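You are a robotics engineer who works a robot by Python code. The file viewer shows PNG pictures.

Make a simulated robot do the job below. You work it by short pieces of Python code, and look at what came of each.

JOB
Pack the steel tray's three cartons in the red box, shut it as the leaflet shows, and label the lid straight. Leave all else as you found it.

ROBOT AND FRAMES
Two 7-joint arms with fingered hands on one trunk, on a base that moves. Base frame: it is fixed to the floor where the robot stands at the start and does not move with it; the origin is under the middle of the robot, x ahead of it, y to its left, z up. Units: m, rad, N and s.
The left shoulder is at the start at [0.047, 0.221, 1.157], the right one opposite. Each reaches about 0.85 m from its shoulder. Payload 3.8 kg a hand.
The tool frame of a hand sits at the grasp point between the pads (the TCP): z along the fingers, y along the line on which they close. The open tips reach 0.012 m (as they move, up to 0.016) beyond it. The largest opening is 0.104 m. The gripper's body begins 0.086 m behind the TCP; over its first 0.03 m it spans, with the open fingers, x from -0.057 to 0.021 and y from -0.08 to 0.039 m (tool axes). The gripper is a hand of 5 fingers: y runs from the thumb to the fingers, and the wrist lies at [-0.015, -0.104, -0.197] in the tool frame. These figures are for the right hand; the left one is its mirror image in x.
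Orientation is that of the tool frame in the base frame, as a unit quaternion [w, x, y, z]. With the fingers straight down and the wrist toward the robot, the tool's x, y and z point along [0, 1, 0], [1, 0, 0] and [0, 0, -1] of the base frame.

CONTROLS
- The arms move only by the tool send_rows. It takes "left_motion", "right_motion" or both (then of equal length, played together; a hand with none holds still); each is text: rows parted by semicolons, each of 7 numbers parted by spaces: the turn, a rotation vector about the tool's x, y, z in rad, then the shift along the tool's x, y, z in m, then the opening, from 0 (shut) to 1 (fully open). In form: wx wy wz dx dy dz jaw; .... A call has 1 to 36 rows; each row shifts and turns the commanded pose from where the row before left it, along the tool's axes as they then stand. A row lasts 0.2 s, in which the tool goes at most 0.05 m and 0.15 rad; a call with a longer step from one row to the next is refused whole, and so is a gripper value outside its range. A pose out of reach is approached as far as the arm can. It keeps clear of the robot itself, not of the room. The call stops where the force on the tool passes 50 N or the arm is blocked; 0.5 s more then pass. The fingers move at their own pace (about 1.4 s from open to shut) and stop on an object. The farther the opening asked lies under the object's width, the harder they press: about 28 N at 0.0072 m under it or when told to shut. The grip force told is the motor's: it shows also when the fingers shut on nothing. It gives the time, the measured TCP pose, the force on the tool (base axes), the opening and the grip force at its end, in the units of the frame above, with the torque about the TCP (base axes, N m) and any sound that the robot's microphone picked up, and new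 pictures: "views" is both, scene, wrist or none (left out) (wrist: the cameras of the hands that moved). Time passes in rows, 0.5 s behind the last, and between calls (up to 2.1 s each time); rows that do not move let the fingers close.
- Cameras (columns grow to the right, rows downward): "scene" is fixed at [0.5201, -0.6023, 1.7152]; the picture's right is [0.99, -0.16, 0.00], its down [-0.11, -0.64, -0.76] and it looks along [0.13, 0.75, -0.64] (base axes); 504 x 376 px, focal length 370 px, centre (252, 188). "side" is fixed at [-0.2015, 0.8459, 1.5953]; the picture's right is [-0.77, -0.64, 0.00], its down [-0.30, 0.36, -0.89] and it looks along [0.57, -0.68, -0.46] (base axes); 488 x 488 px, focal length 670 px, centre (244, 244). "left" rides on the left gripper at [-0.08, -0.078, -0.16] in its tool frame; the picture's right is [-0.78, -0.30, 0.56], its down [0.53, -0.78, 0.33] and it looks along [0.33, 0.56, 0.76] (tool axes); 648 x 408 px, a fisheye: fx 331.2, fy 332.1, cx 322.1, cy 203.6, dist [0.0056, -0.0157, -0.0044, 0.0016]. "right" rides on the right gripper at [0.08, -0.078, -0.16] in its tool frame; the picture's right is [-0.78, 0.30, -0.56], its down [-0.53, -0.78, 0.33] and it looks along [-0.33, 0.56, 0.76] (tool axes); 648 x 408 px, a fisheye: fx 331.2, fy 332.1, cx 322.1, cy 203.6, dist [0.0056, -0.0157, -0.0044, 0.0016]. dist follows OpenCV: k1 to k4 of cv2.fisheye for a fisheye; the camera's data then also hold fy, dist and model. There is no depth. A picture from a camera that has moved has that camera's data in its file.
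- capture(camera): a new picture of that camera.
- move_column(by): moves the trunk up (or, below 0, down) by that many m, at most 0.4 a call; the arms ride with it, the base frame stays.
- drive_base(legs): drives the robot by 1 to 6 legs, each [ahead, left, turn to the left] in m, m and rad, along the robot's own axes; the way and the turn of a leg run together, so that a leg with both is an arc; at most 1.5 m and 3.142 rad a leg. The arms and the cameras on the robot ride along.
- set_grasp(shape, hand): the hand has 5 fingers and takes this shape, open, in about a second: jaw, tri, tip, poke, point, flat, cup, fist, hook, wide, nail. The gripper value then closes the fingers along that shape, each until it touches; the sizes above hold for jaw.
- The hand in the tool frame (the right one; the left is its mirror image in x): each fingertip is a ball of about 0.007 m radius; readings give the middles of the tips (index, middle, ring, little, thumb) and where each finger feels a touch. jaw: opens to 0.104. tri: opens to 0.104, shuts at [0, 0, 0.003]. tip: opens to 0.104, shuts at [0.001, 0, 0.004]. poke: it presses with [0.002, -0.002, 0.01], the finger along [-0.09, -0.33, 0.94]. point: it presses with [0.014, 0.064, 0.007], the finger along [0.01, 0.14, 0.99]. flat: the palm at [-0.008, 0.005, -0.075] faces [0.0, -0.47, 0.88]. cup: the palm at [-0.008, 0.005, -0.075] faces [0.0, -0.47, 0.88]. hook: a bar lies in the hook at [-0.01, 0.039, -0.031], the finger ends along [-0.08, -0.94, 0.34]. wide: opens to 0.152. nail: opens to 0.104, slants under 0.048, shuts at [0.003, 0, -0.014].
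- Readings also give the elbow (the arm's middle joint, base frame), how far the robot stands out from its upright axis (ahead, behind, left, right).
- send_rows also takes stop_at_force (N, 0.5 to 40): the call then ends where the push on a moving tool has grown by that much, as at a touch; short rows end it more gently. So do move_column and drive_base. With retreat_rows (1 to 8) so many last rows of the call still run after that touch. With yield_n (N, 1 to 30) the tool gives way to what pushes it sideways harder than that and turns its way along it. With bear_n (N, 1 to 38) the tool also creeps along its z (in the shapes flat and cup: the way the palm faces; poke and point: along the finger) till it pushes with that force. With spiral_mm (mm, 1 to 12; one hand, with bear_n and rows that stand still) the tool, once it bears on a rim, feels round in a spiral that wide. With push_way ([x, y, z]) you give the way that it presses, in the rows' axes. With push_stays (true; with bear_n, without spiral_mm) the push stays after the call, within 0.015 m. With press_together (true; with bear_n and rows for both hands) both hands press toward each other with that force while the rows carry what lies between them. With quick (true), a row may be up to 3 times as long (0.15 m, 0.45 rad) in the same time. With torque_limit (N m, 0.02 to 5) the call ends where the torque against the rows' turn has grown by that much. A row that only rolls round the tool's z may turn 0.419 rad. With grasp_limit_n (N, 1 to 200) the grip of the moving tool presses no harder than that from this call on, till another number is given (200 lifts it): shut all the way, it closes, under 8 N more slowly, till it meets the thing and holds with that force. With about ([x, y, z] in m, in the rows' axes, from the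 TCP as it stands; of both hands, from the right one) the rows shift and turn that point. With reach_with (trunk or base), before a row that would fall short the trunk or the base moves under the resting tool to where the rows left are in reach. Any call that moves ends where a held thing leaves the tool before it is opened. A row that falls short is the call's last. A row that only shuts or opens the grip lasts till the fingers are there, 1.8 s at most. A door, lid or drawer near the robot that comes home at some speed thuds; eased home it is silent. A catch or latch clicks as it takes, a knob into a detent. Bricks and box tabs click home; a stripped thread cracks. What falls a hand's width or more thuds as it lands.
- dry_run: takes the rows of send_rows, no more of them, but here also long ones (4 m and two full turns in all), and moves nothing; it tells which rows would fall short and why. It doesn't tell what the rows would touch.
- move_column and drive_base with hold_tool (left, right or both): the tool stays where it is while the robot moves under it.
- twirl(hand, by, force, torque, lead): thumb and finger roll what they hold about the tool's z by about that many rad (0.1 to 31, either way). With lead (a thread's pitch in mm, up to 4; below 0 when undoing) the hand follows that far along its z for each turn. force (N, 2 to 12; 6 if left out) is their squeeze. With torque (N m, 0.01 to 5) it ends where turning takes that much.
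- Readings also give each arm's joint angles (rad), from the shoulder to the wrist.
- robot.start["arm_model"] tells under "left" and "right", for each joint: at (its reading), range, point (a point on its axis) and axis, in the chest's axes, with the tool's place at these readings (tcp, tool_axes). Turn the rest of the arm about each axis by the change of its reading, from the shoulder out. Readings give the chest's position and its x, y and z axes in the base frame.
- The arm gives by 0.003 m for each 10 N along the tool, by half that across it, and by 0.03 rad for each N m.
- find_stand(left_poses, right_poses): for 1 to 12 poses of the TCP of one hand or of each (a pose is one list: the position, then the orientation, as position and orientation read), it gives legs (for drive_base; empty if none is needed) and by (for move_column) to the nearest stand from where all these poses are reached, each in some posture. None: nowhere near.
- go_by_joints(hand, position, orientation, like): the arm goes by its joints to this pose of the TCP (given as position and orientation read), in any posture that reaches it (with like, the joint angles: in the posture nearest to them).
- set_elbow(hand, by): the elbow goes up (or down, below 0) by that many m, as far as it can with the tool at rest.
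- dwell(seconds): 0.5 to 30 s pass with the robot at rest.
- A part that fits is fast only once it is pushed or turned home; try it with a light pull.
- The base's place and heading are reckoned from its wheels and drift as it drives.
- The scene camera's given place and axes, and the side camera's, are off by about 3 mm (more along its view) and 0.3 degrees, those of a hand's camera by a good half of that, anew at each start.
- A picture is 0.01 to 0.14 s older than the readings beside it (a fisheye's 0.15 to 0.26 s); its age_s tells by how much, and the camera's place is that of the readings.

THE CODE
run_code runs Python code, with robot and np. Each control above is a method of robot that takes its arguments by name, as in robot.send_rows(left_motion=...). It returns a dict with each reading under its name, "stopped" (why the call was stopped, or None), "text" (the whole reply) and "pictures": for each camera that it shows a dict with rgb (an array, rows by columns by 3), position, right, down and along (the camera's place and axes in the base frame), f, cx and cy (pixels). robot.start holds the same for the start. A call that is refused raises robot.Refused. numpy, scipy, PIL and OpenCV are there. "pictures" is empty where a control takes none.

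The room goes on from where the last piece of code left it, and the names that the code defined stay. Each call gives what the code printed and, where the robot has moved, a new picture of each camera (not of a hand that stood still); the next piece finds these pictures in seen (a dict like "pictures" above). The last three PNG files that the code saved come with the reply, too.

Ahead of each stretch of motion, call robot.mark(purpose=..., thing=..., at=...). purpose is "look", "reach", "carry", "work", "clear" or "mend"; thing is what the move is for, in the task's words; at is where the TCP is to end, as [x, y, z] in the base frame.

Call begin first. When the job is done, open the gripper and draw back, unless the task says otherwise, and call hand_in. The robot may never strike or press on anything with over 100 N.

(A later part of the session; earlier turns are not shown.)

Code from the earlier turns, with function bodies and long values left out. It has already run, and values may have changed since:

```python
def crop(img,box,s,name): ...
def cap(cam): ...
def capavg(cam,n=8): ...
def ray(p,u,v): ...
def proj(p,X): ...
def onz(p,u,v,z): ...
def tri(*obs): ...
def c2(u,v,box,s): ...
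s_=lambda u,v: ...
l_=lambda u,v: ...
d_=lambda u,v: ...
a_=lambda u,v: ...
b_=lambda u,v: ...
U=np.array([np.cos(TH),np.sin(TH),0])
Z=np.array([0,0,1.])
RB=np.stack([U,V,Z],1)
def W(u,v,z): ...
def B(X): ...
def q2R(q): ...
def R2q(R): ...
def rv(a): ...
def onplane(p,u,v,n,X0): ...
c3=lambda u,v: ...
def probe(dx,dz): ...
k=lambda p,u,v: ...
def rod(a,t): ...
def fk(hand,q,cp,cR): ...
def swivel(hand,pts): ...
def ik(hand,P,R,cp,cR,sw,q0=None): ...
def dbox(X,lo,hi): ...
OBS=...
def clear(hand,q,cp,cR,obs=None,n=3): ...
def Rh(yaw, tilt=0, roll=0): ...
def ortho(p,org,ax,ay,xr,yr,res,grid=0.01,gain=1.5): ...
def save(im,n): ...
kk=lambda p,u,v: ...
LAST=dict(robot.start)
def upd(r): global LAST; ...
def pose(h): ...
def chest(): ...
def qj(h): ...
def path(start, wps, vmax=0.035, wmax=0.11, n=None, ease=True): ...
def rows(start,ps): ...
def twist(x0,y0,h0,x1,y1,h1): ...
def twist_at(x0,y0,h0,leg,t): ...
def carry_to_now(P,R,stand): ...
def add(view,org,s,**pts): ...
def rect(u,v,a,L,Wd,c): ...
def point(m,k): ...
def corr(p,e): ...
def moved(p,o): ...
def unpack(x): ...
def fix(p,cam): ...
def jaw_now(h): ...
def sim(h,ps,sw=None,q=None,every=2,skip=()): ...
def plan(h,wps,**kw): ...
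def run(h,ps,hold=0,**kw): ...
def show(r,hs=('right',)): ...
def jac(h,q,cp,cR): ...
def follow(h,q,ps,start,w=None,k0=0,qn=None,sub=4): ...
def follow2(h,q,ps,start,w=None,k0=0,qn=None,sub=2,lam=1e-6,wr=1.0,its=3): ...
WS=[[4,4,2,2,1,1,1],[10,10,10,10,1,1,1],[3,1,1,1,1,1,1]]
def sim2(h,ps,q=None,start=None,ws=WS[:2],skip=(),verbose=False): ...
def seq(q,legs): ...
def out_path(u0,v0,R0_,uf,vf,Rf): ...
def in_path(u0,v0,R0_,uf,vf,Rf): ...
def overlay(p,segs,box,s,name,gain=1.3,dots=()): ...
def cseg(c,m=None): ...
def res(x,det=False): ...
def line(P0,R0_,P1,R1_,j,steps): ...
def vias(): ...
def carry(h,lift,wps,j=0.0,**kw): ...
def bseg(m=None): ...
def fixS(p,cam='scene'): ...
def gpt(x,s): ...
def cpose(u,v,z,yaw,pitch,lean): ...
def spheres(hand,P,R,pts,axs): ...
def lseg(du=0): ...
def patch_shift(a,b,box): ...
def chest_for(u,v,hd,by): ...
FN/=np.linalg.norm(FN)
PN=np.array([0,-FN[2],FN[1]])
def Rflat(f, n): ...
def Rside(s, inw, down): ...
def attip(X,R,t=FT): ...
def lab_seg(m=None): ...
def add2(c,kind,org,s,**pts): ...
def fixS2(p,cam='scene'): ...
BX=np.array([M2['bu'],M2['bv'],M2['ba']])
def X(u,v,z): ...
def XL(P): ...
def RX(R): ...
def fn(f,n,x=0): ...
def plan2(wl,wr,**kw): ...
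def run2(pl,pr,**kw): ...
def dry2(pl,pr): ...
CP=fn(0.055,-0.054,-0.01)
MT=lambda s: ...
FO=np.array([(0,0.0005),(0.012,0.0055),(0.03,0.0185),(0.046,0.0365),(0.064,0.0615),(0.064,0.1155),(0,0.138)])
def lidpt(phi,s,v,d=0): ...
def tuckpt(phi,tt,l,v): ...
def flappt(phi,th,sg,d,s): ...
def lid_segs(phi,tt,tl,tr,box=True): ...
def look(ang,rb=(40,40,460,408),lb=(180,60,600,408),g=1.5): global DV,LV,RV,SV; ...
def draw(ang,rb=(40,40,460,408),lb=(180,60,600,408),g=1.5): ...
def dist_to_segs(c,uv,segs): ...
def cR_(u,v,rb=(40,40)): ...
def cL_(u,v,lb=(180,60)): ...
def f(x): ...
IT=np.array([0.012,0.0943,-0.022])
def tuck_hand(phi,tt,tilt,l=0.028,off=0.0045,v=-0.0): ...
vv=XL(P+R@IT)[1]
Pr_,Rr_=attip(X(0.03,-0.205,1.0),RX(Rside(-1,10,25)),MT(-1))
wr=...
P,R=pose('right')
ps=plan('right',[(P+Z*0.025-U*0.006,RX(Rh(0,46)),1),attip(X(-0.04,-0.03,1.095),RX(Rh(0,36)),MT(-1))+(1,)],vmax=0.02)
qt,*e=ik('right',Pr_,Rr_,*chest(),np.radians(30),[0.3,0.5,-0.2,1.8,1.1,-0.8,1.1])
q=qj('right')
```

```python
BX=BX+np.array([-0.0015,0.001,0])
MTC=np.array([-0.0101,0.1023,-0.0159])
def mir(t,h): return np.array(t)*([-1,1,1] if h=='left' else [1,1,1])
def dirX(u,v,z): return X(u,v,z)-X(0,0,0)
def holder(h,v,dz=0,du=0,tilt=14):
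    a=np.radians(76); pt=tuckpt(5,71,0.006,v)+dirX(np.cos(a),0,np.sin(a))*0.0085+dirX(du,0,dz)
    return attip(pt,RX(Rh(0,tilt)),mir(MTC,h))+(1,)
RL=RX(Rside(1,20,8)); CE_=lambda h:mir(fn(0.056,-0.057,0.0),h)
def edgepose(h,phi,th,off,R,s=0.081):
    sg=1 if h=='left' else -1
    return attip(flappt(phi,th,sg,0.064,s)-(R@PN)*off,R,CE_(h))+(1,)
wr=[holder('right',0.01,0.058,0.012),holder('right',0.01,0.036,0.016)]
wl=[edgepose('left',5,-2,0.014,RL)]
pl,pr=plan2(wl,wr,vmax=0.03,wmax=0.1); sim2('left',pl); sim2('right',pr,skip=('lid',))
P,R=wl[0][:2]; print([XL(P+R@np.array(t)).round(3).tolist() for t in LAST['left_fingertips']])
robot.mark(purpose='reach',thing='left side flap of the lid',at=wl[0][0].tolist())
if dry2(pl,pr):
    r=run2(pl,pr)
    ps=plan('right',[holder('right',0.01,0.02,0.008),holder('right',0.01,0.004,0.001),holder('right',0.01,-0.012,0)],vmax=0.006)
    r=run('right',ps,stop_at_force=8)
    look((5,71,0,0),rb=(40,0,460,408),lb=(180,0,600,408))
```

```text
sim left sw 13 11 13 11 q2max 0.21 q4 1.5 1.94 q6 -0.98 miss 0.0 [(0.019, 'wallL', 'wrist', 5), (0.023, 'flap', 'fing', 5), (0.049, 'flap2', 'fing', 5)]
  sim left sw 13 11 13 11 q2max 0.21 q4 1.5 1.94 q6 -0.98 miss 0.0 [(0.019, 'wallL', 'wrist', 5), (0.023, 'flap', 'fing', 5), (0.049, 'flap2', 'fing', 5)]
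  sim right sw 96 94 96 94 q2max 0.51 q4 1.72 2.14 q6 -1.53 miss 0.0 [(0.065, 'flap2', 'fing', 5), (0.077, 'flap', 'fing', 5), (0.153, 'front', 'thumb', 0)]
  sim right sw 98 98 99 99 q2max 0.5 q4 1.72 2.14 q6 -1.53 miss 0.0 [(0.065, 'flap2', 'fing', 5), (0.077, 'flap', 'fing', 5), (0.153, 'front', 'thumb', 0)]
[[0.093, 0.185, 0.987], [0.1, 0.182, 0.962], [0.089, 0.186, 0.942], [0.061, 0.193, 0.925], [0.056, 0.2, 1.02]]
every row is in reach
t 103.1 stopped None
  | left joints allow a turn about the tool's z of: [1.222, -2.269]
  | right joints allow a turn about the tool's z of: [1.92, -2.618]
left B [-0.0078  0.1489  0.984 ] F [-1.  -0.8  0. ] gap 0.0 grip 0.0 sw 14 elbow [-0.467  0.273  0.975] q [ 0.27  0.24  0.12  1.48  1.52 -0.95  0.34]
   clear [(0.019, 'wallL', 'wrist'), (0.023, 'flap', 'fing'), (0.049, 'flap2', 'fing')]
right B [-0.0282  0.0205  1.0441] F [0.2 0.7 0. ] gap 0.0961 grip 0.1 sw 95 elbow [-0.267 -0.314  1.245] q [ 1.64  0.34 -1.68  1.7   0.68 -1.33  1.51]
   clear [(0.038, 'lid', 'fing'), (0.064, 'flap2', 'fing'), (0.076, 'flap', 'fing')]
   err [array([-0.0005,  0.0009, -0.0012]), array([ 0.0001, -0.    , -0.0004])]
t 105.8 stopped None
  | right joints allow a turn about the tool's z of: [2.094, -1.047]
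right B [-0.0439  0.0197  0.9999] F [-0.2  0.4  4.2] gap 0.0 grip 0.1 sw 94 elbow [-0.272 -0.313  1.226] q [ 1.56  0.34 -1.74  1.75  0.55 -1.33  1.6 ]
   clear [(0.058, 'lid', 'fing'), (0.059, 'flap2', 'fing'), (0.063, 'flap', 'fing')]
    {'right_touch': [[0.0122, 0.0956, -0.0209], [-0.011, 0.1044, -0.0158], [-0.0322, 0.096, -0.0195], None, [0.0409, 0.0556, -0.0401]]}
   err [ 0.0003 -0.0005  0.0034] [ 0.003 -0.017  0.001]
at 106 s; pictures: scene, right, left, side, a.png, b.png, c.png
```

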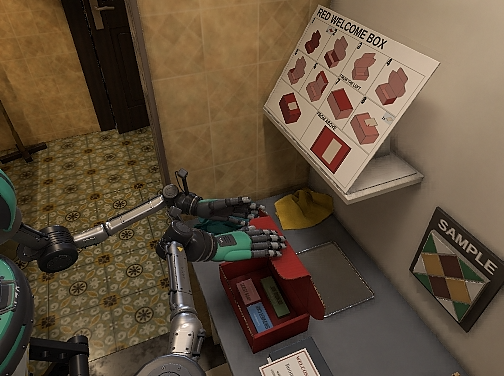

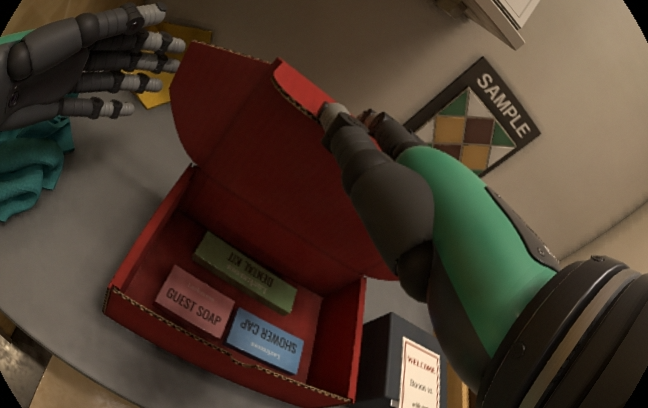

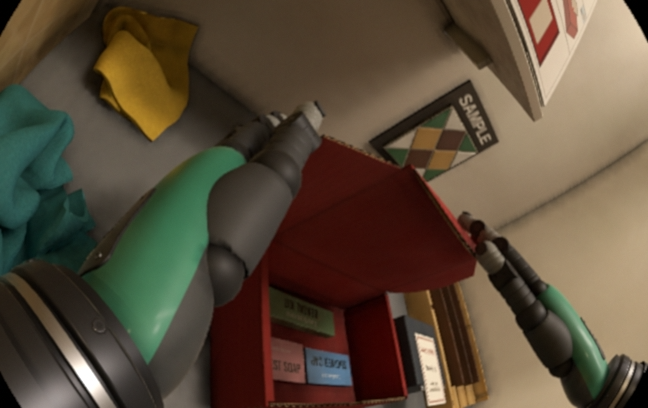

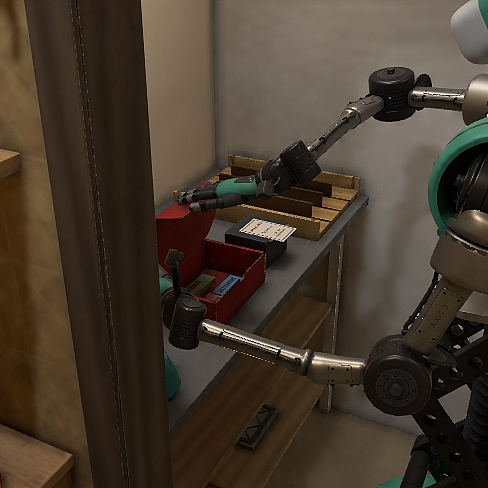

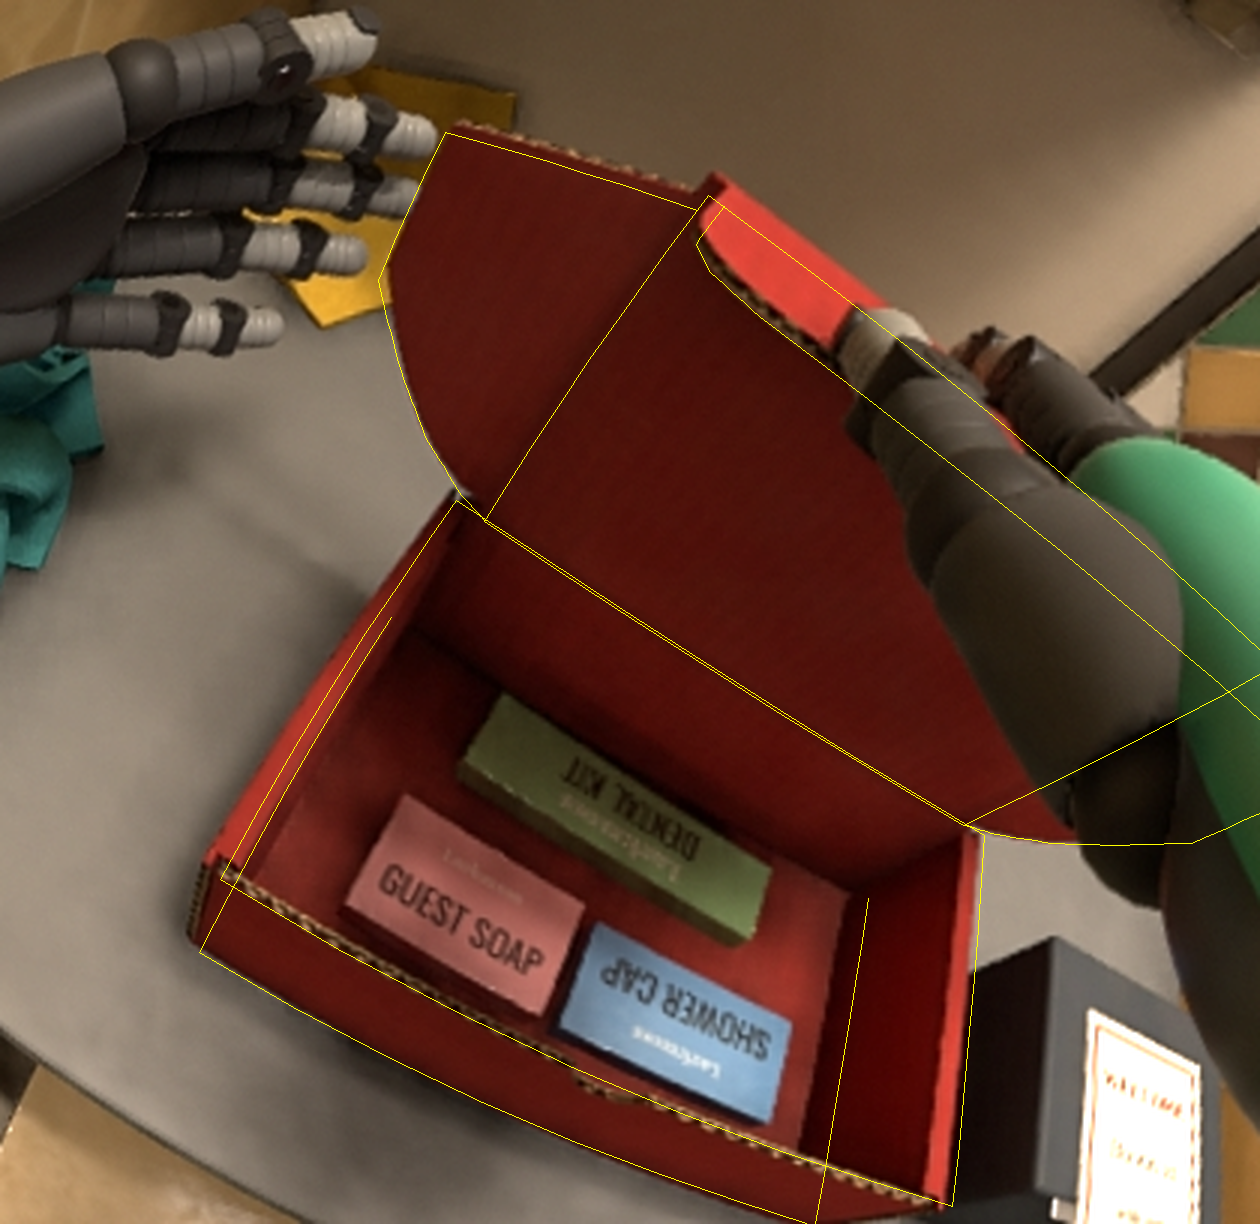

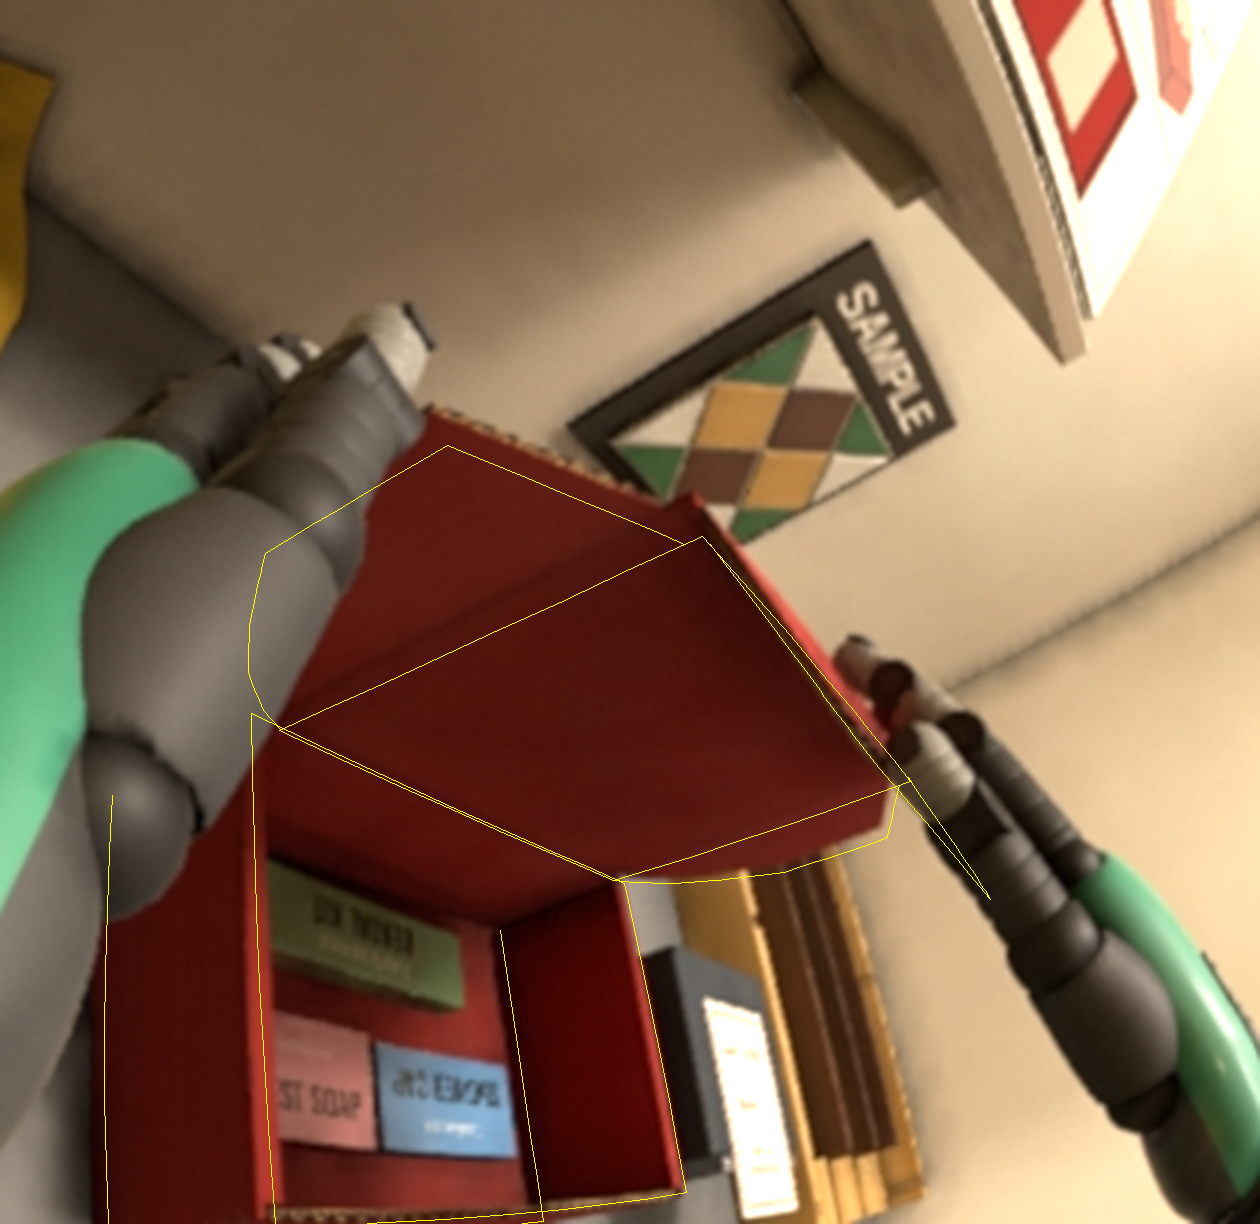

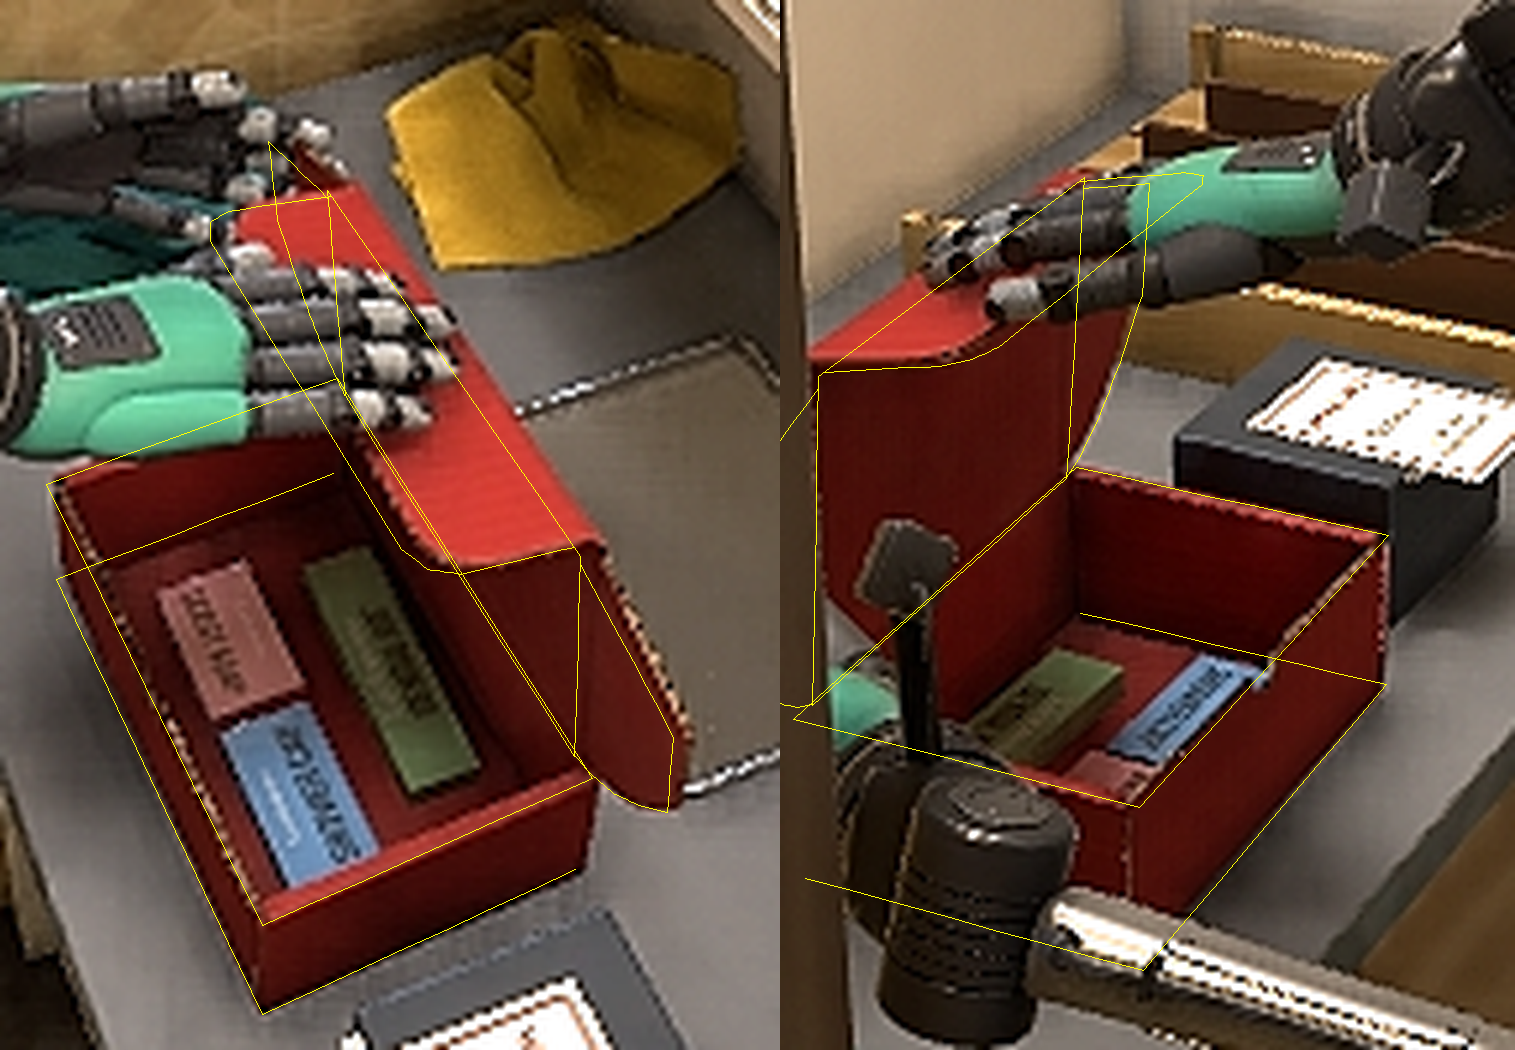

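```python
import inspect
print(BX)
look((2,75,0,0))
```

```text
[-0.0046  0.001   0.0244]
at 106 s; pictures: a.png, b.png, c.png
```

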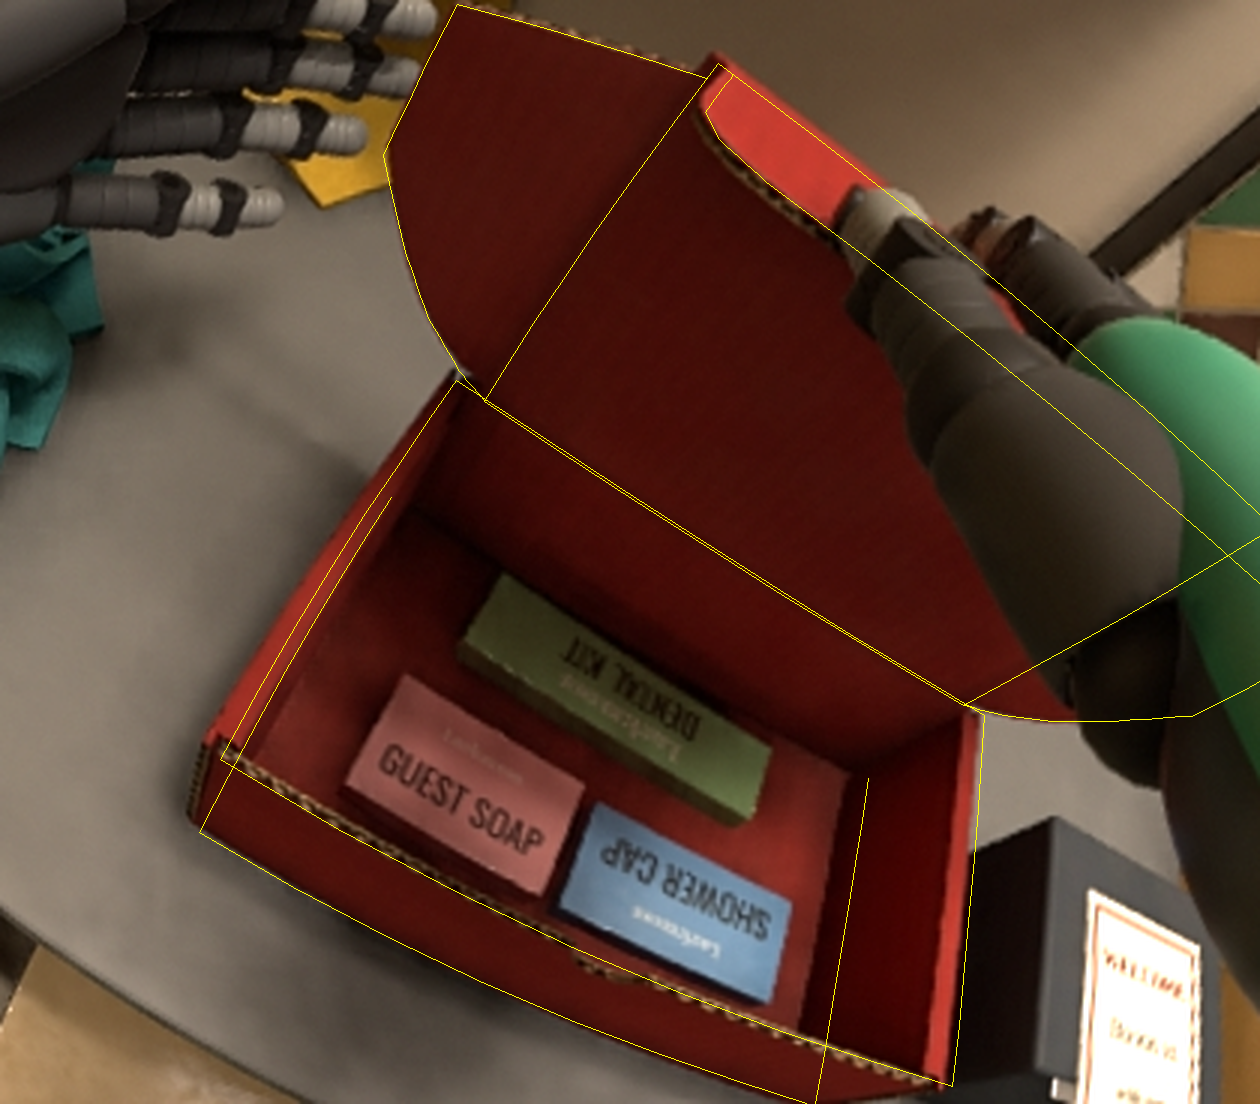

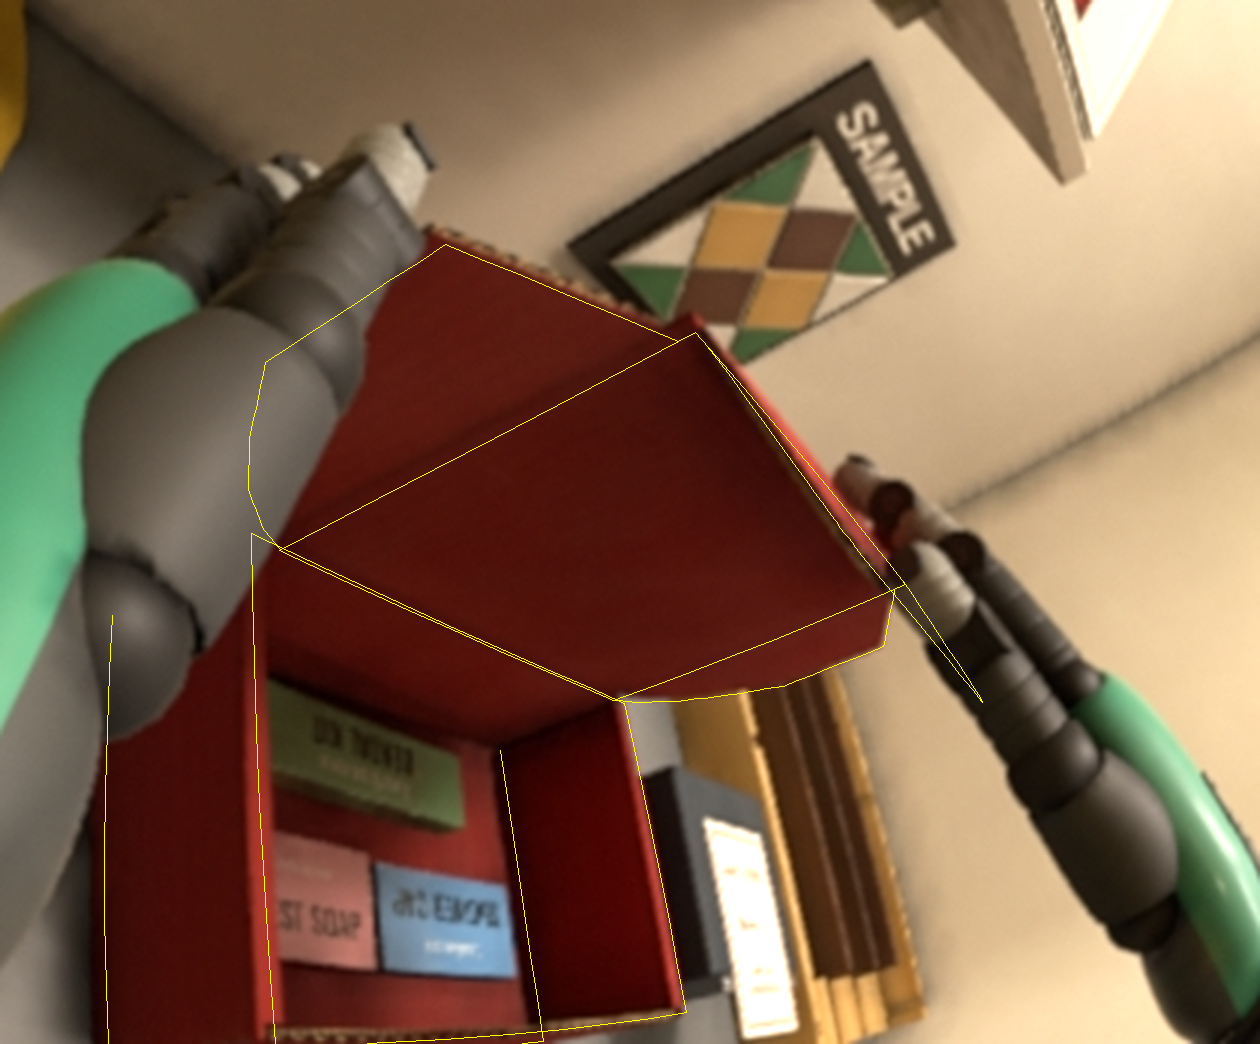

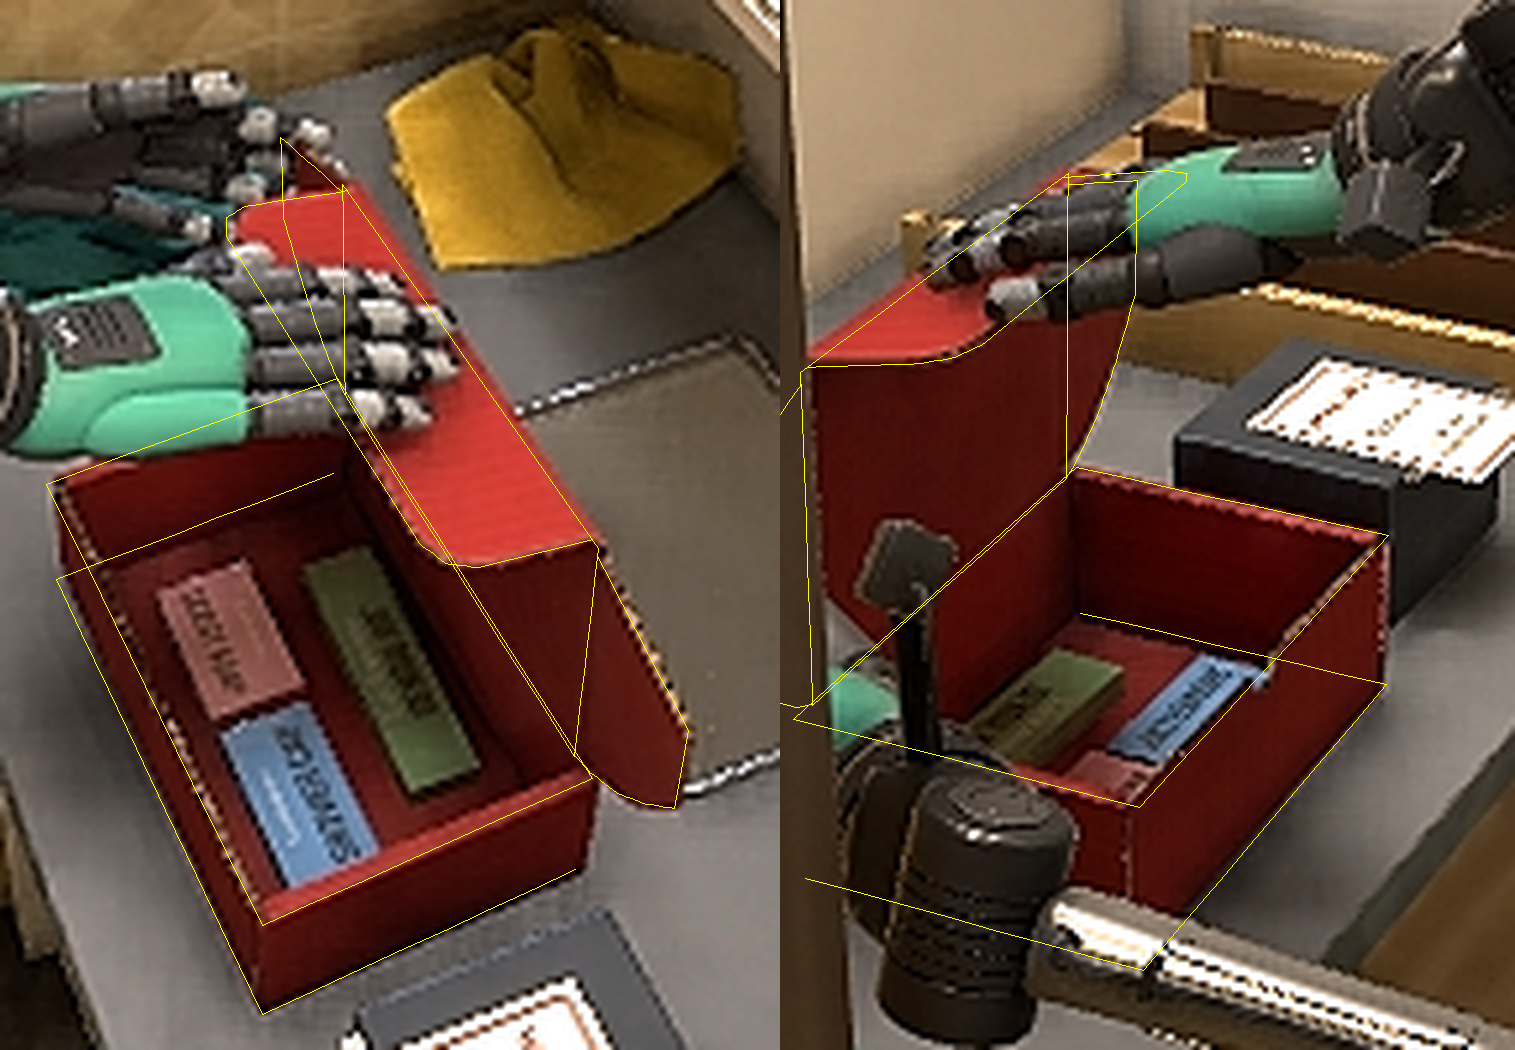

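```python
print('CP',CP,'FN',FN,'PN',PN,'MT',MT,'MTC',MTC,'IT',IT)
print('RL',RB.T@RL); print('FO',FO); print(OBS)
r=LAST
for h in ['left','right']:
    P,R=pose(h); print(h,[XL(P+R@np.array(t)).round(4) for t in LAST[h+'_fingertips']])
    print(LAST[h+'_fingertips'])
```

```text
CP [-0.01    0.074  -0.0217] FN [0.     0.8821 0.4711] PN [ 0.     -0.4711  0.8821] MT <function <lambda> at 0x7fce26c1da80> MTC [-0.0101  0.1023 -0.0159] IT [ 0.012   0.0943 -0.022 ]
RL [[-0.1319  0.9781  0.1608]
 [ 0.0444  0.1679 -0.9848]
 [-0.9903 -0.1228 -0.0656]]
FO [[0.     0.0005]
 [0.012  0.0055]
 [0.03   0.0185]
 [0.046  0.0365]
 [0.064  0.0615]
 [0.064  0.1155]
 [0.     0.138 ]]
{'lid': ([0.06400000000000002, -0.102, 0.83], [0.075, 0.104, 1.105]), 'flap': ([0.06300000000000001, -0.168, 0.92], [0.075, 0.168, 1.015]), 'flap2': ([0.06300000000000001, -0.135, 0.92], [0.075, 0.135, 1.03]), 'shelf': ([0.172, -0.047, 1.165], [0.38, 0.39, 1.45]), 'table': ([-0.139, -0.69, 0], [0.38, 0.39, 0.824]), 'disp': ([-0.08, -0.275, 0.8], [0.052, -0.16, 0.9]), 'rack': ([-0.115, -0.66, 0.8], [0.31, -0.35, 0.91]), 'wallB': ([0.36, -1, 0], [1, 1, 2]), 'wallR': ([-2, -1, 0], [1, -0.68, 2]), 'wallL': ([-0.19, 0.385, 0], [1, 0.55, 2]), 'cloth': ([-0.11, 0.19, 0.8], [0.15, 0.39, 0.875]), 'front': ([-0.083, -0.115, 0.82], [-0.078, 0.117, 0.897]), 'sideR': ([-0.08299999999999999, -0.116, 0.82], [0.073, -0.104, 0.897]), 'sideL': ([-0.08299999999999999, 0.106, 0.82], [0.073, 0.118, 0.897])}
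left [array([0.0928, 0.1861, 0.986 ]), array([0.0999, 0.1831, 0.9613]), array([0.0883, 0.1872, 0.9409]), array([0.0617, 0.1946, 0.9242]), array([0.0552, 0.2014, 1.0194])]
[[-0.012, 0.096, -0.025], [0.0114, 0.1056, -0.0196], [0.0333, 0.0973, -0.0239], [0.0536, 0.0742, -0.0338], [-0.0395, 0.0572, -0.0473]]
right [array([0.0499, 0.0317, 1.0508]), array([0.0597, 0.0096, 1.0478]), array([ 0.0504, -0.0136,  1.0495]), array([ 0.026 , -0.0361,  1.0597]), array([0.0028, 0.0598, 1.0604])]
[[0.0119, 0.0989, -0.0263], [-0.0102, 0.1075, -0.0208], [-0.0334, 0.0989, -0.0248], [-0.0559, 0.078, -0.041], [0.04, 0.0559, -0.0477]]
at 106 s; pictures: none, as the robot has not moved
```

```python
Ph=holder('right',0.01,-0.019,0.003)
BX[:]=[-0.0030,0.001,0.0244]
pl=[edgepose('left',3,th,off,RL) for th,off in[(0,0.008),(0,0.002),(1,-0.002),(5,-0.004),(12,-0.0045),(21,-0.0045),(31,-0.0045),(40,-0.0045),(45,-0.0045)]]
P0,R0=pose('right')
pr=line(P0,R0,Ph[0],Ph[1],1,[1,1])+[Ph]*7
print(B(Ph[0])-B(P0), [B(p[0]).round(3) for p in pl])
sim2('left',pl,skip=('lid','flap','flap2')); ok=dry2(pl,pr)
if ok:
    robot.mark(purpose='work',thing='left side flap of the red box',at=[float(x) for x in pl[-1][0]])
    r=run2(pl,pr)
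    look((3,82,40,0))
```

```text
[ 0.0027  0.0006 -0.0104] [array([-0.007,  0.142,  0.985]), array([-0.009,  0.137,  0.985]), array([-0.011,  0.133,  0.985]), array([-0.016,  0.131,  0.985]), array([-0.024,  0.129,  0.984]), array([-0.034,  0.126,  0.984]), array([-0.044,  0.121,  0.983]), array([-0.052,  0.115,  0.983]), array([-0.056,  0.111,  0.983])]
  sim left sw 14 14 14 14 q2max 0.24 q4 1.47 1.7 q6 -0.93 miss 0.0 [(0.025, 'wallL', 'wrist', 0), (0.046, 'sideL', 'fing', 8), (0.053, 'cloth', 'palm', 6)]
  sim left sw 13 13 14 14 q2max 0.23 q4 1.47 1.7 q6 -0.94 miss 0.0 [(0.025, 'wallL', 'wrist', 0), (0.046, 'sideL', 'fing', 8), (0.053, 'cloth', 'palm', 6)]
every row is in reach
t 108.1 stopped None
  | left joints allow a turn about the tool's z of: [1.92, -2.793]
  | right joints allow a turn about the tool's z of: [1.92, -1.047]
left B [-0.0568  0.1114  0.9837] F [0.2 2.8 0.1] gap 0.0962 grip 0.1 sw 14 elbow [-0.521  0.259  0.962] q [ 0.08  0.2   0.09  1.72  1.44 -0.88  0.42]
   clear [(0.046, 'sideL', 'fing'), (0.054, 'cloth', 'palm'), (0.055, 'front', 'fing')]
    {'left_touch': [[-0.0109, 0.0853, -0.0257], [0.0104, 0.0864, -0.0276], [0.0309, 0.0959, -0.0186], None, None]}
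right B [-0.0411  0.0206  0.9955] F [-1.8 -0.3 11.7] gap 0.0962 grip 0.0 sw 94 elbow [-0.27  -0.309  1.218] q [ 1.55  0.33 -1.74  1.73  0.53 -1.33  1.62]
   clear [(0.053, 'flap2', 'fing'), (0.053, 'lid', 'fing'), (0.057, 'flap', 'fing')]
    {'right_touch': [[0.0121, 0.0937, -0.018], [-0.0111, 0.1061, -0.016], [-0.0327, 0.0961, -0.0176], None, None]}
   err [array([-0.001 ,  0.0008,  0.0009]), array([0.0001, 0.0003, 0.006 ])]
at 108 s; pictures: scene, right, left, side, a.png, b.png, c.png
```

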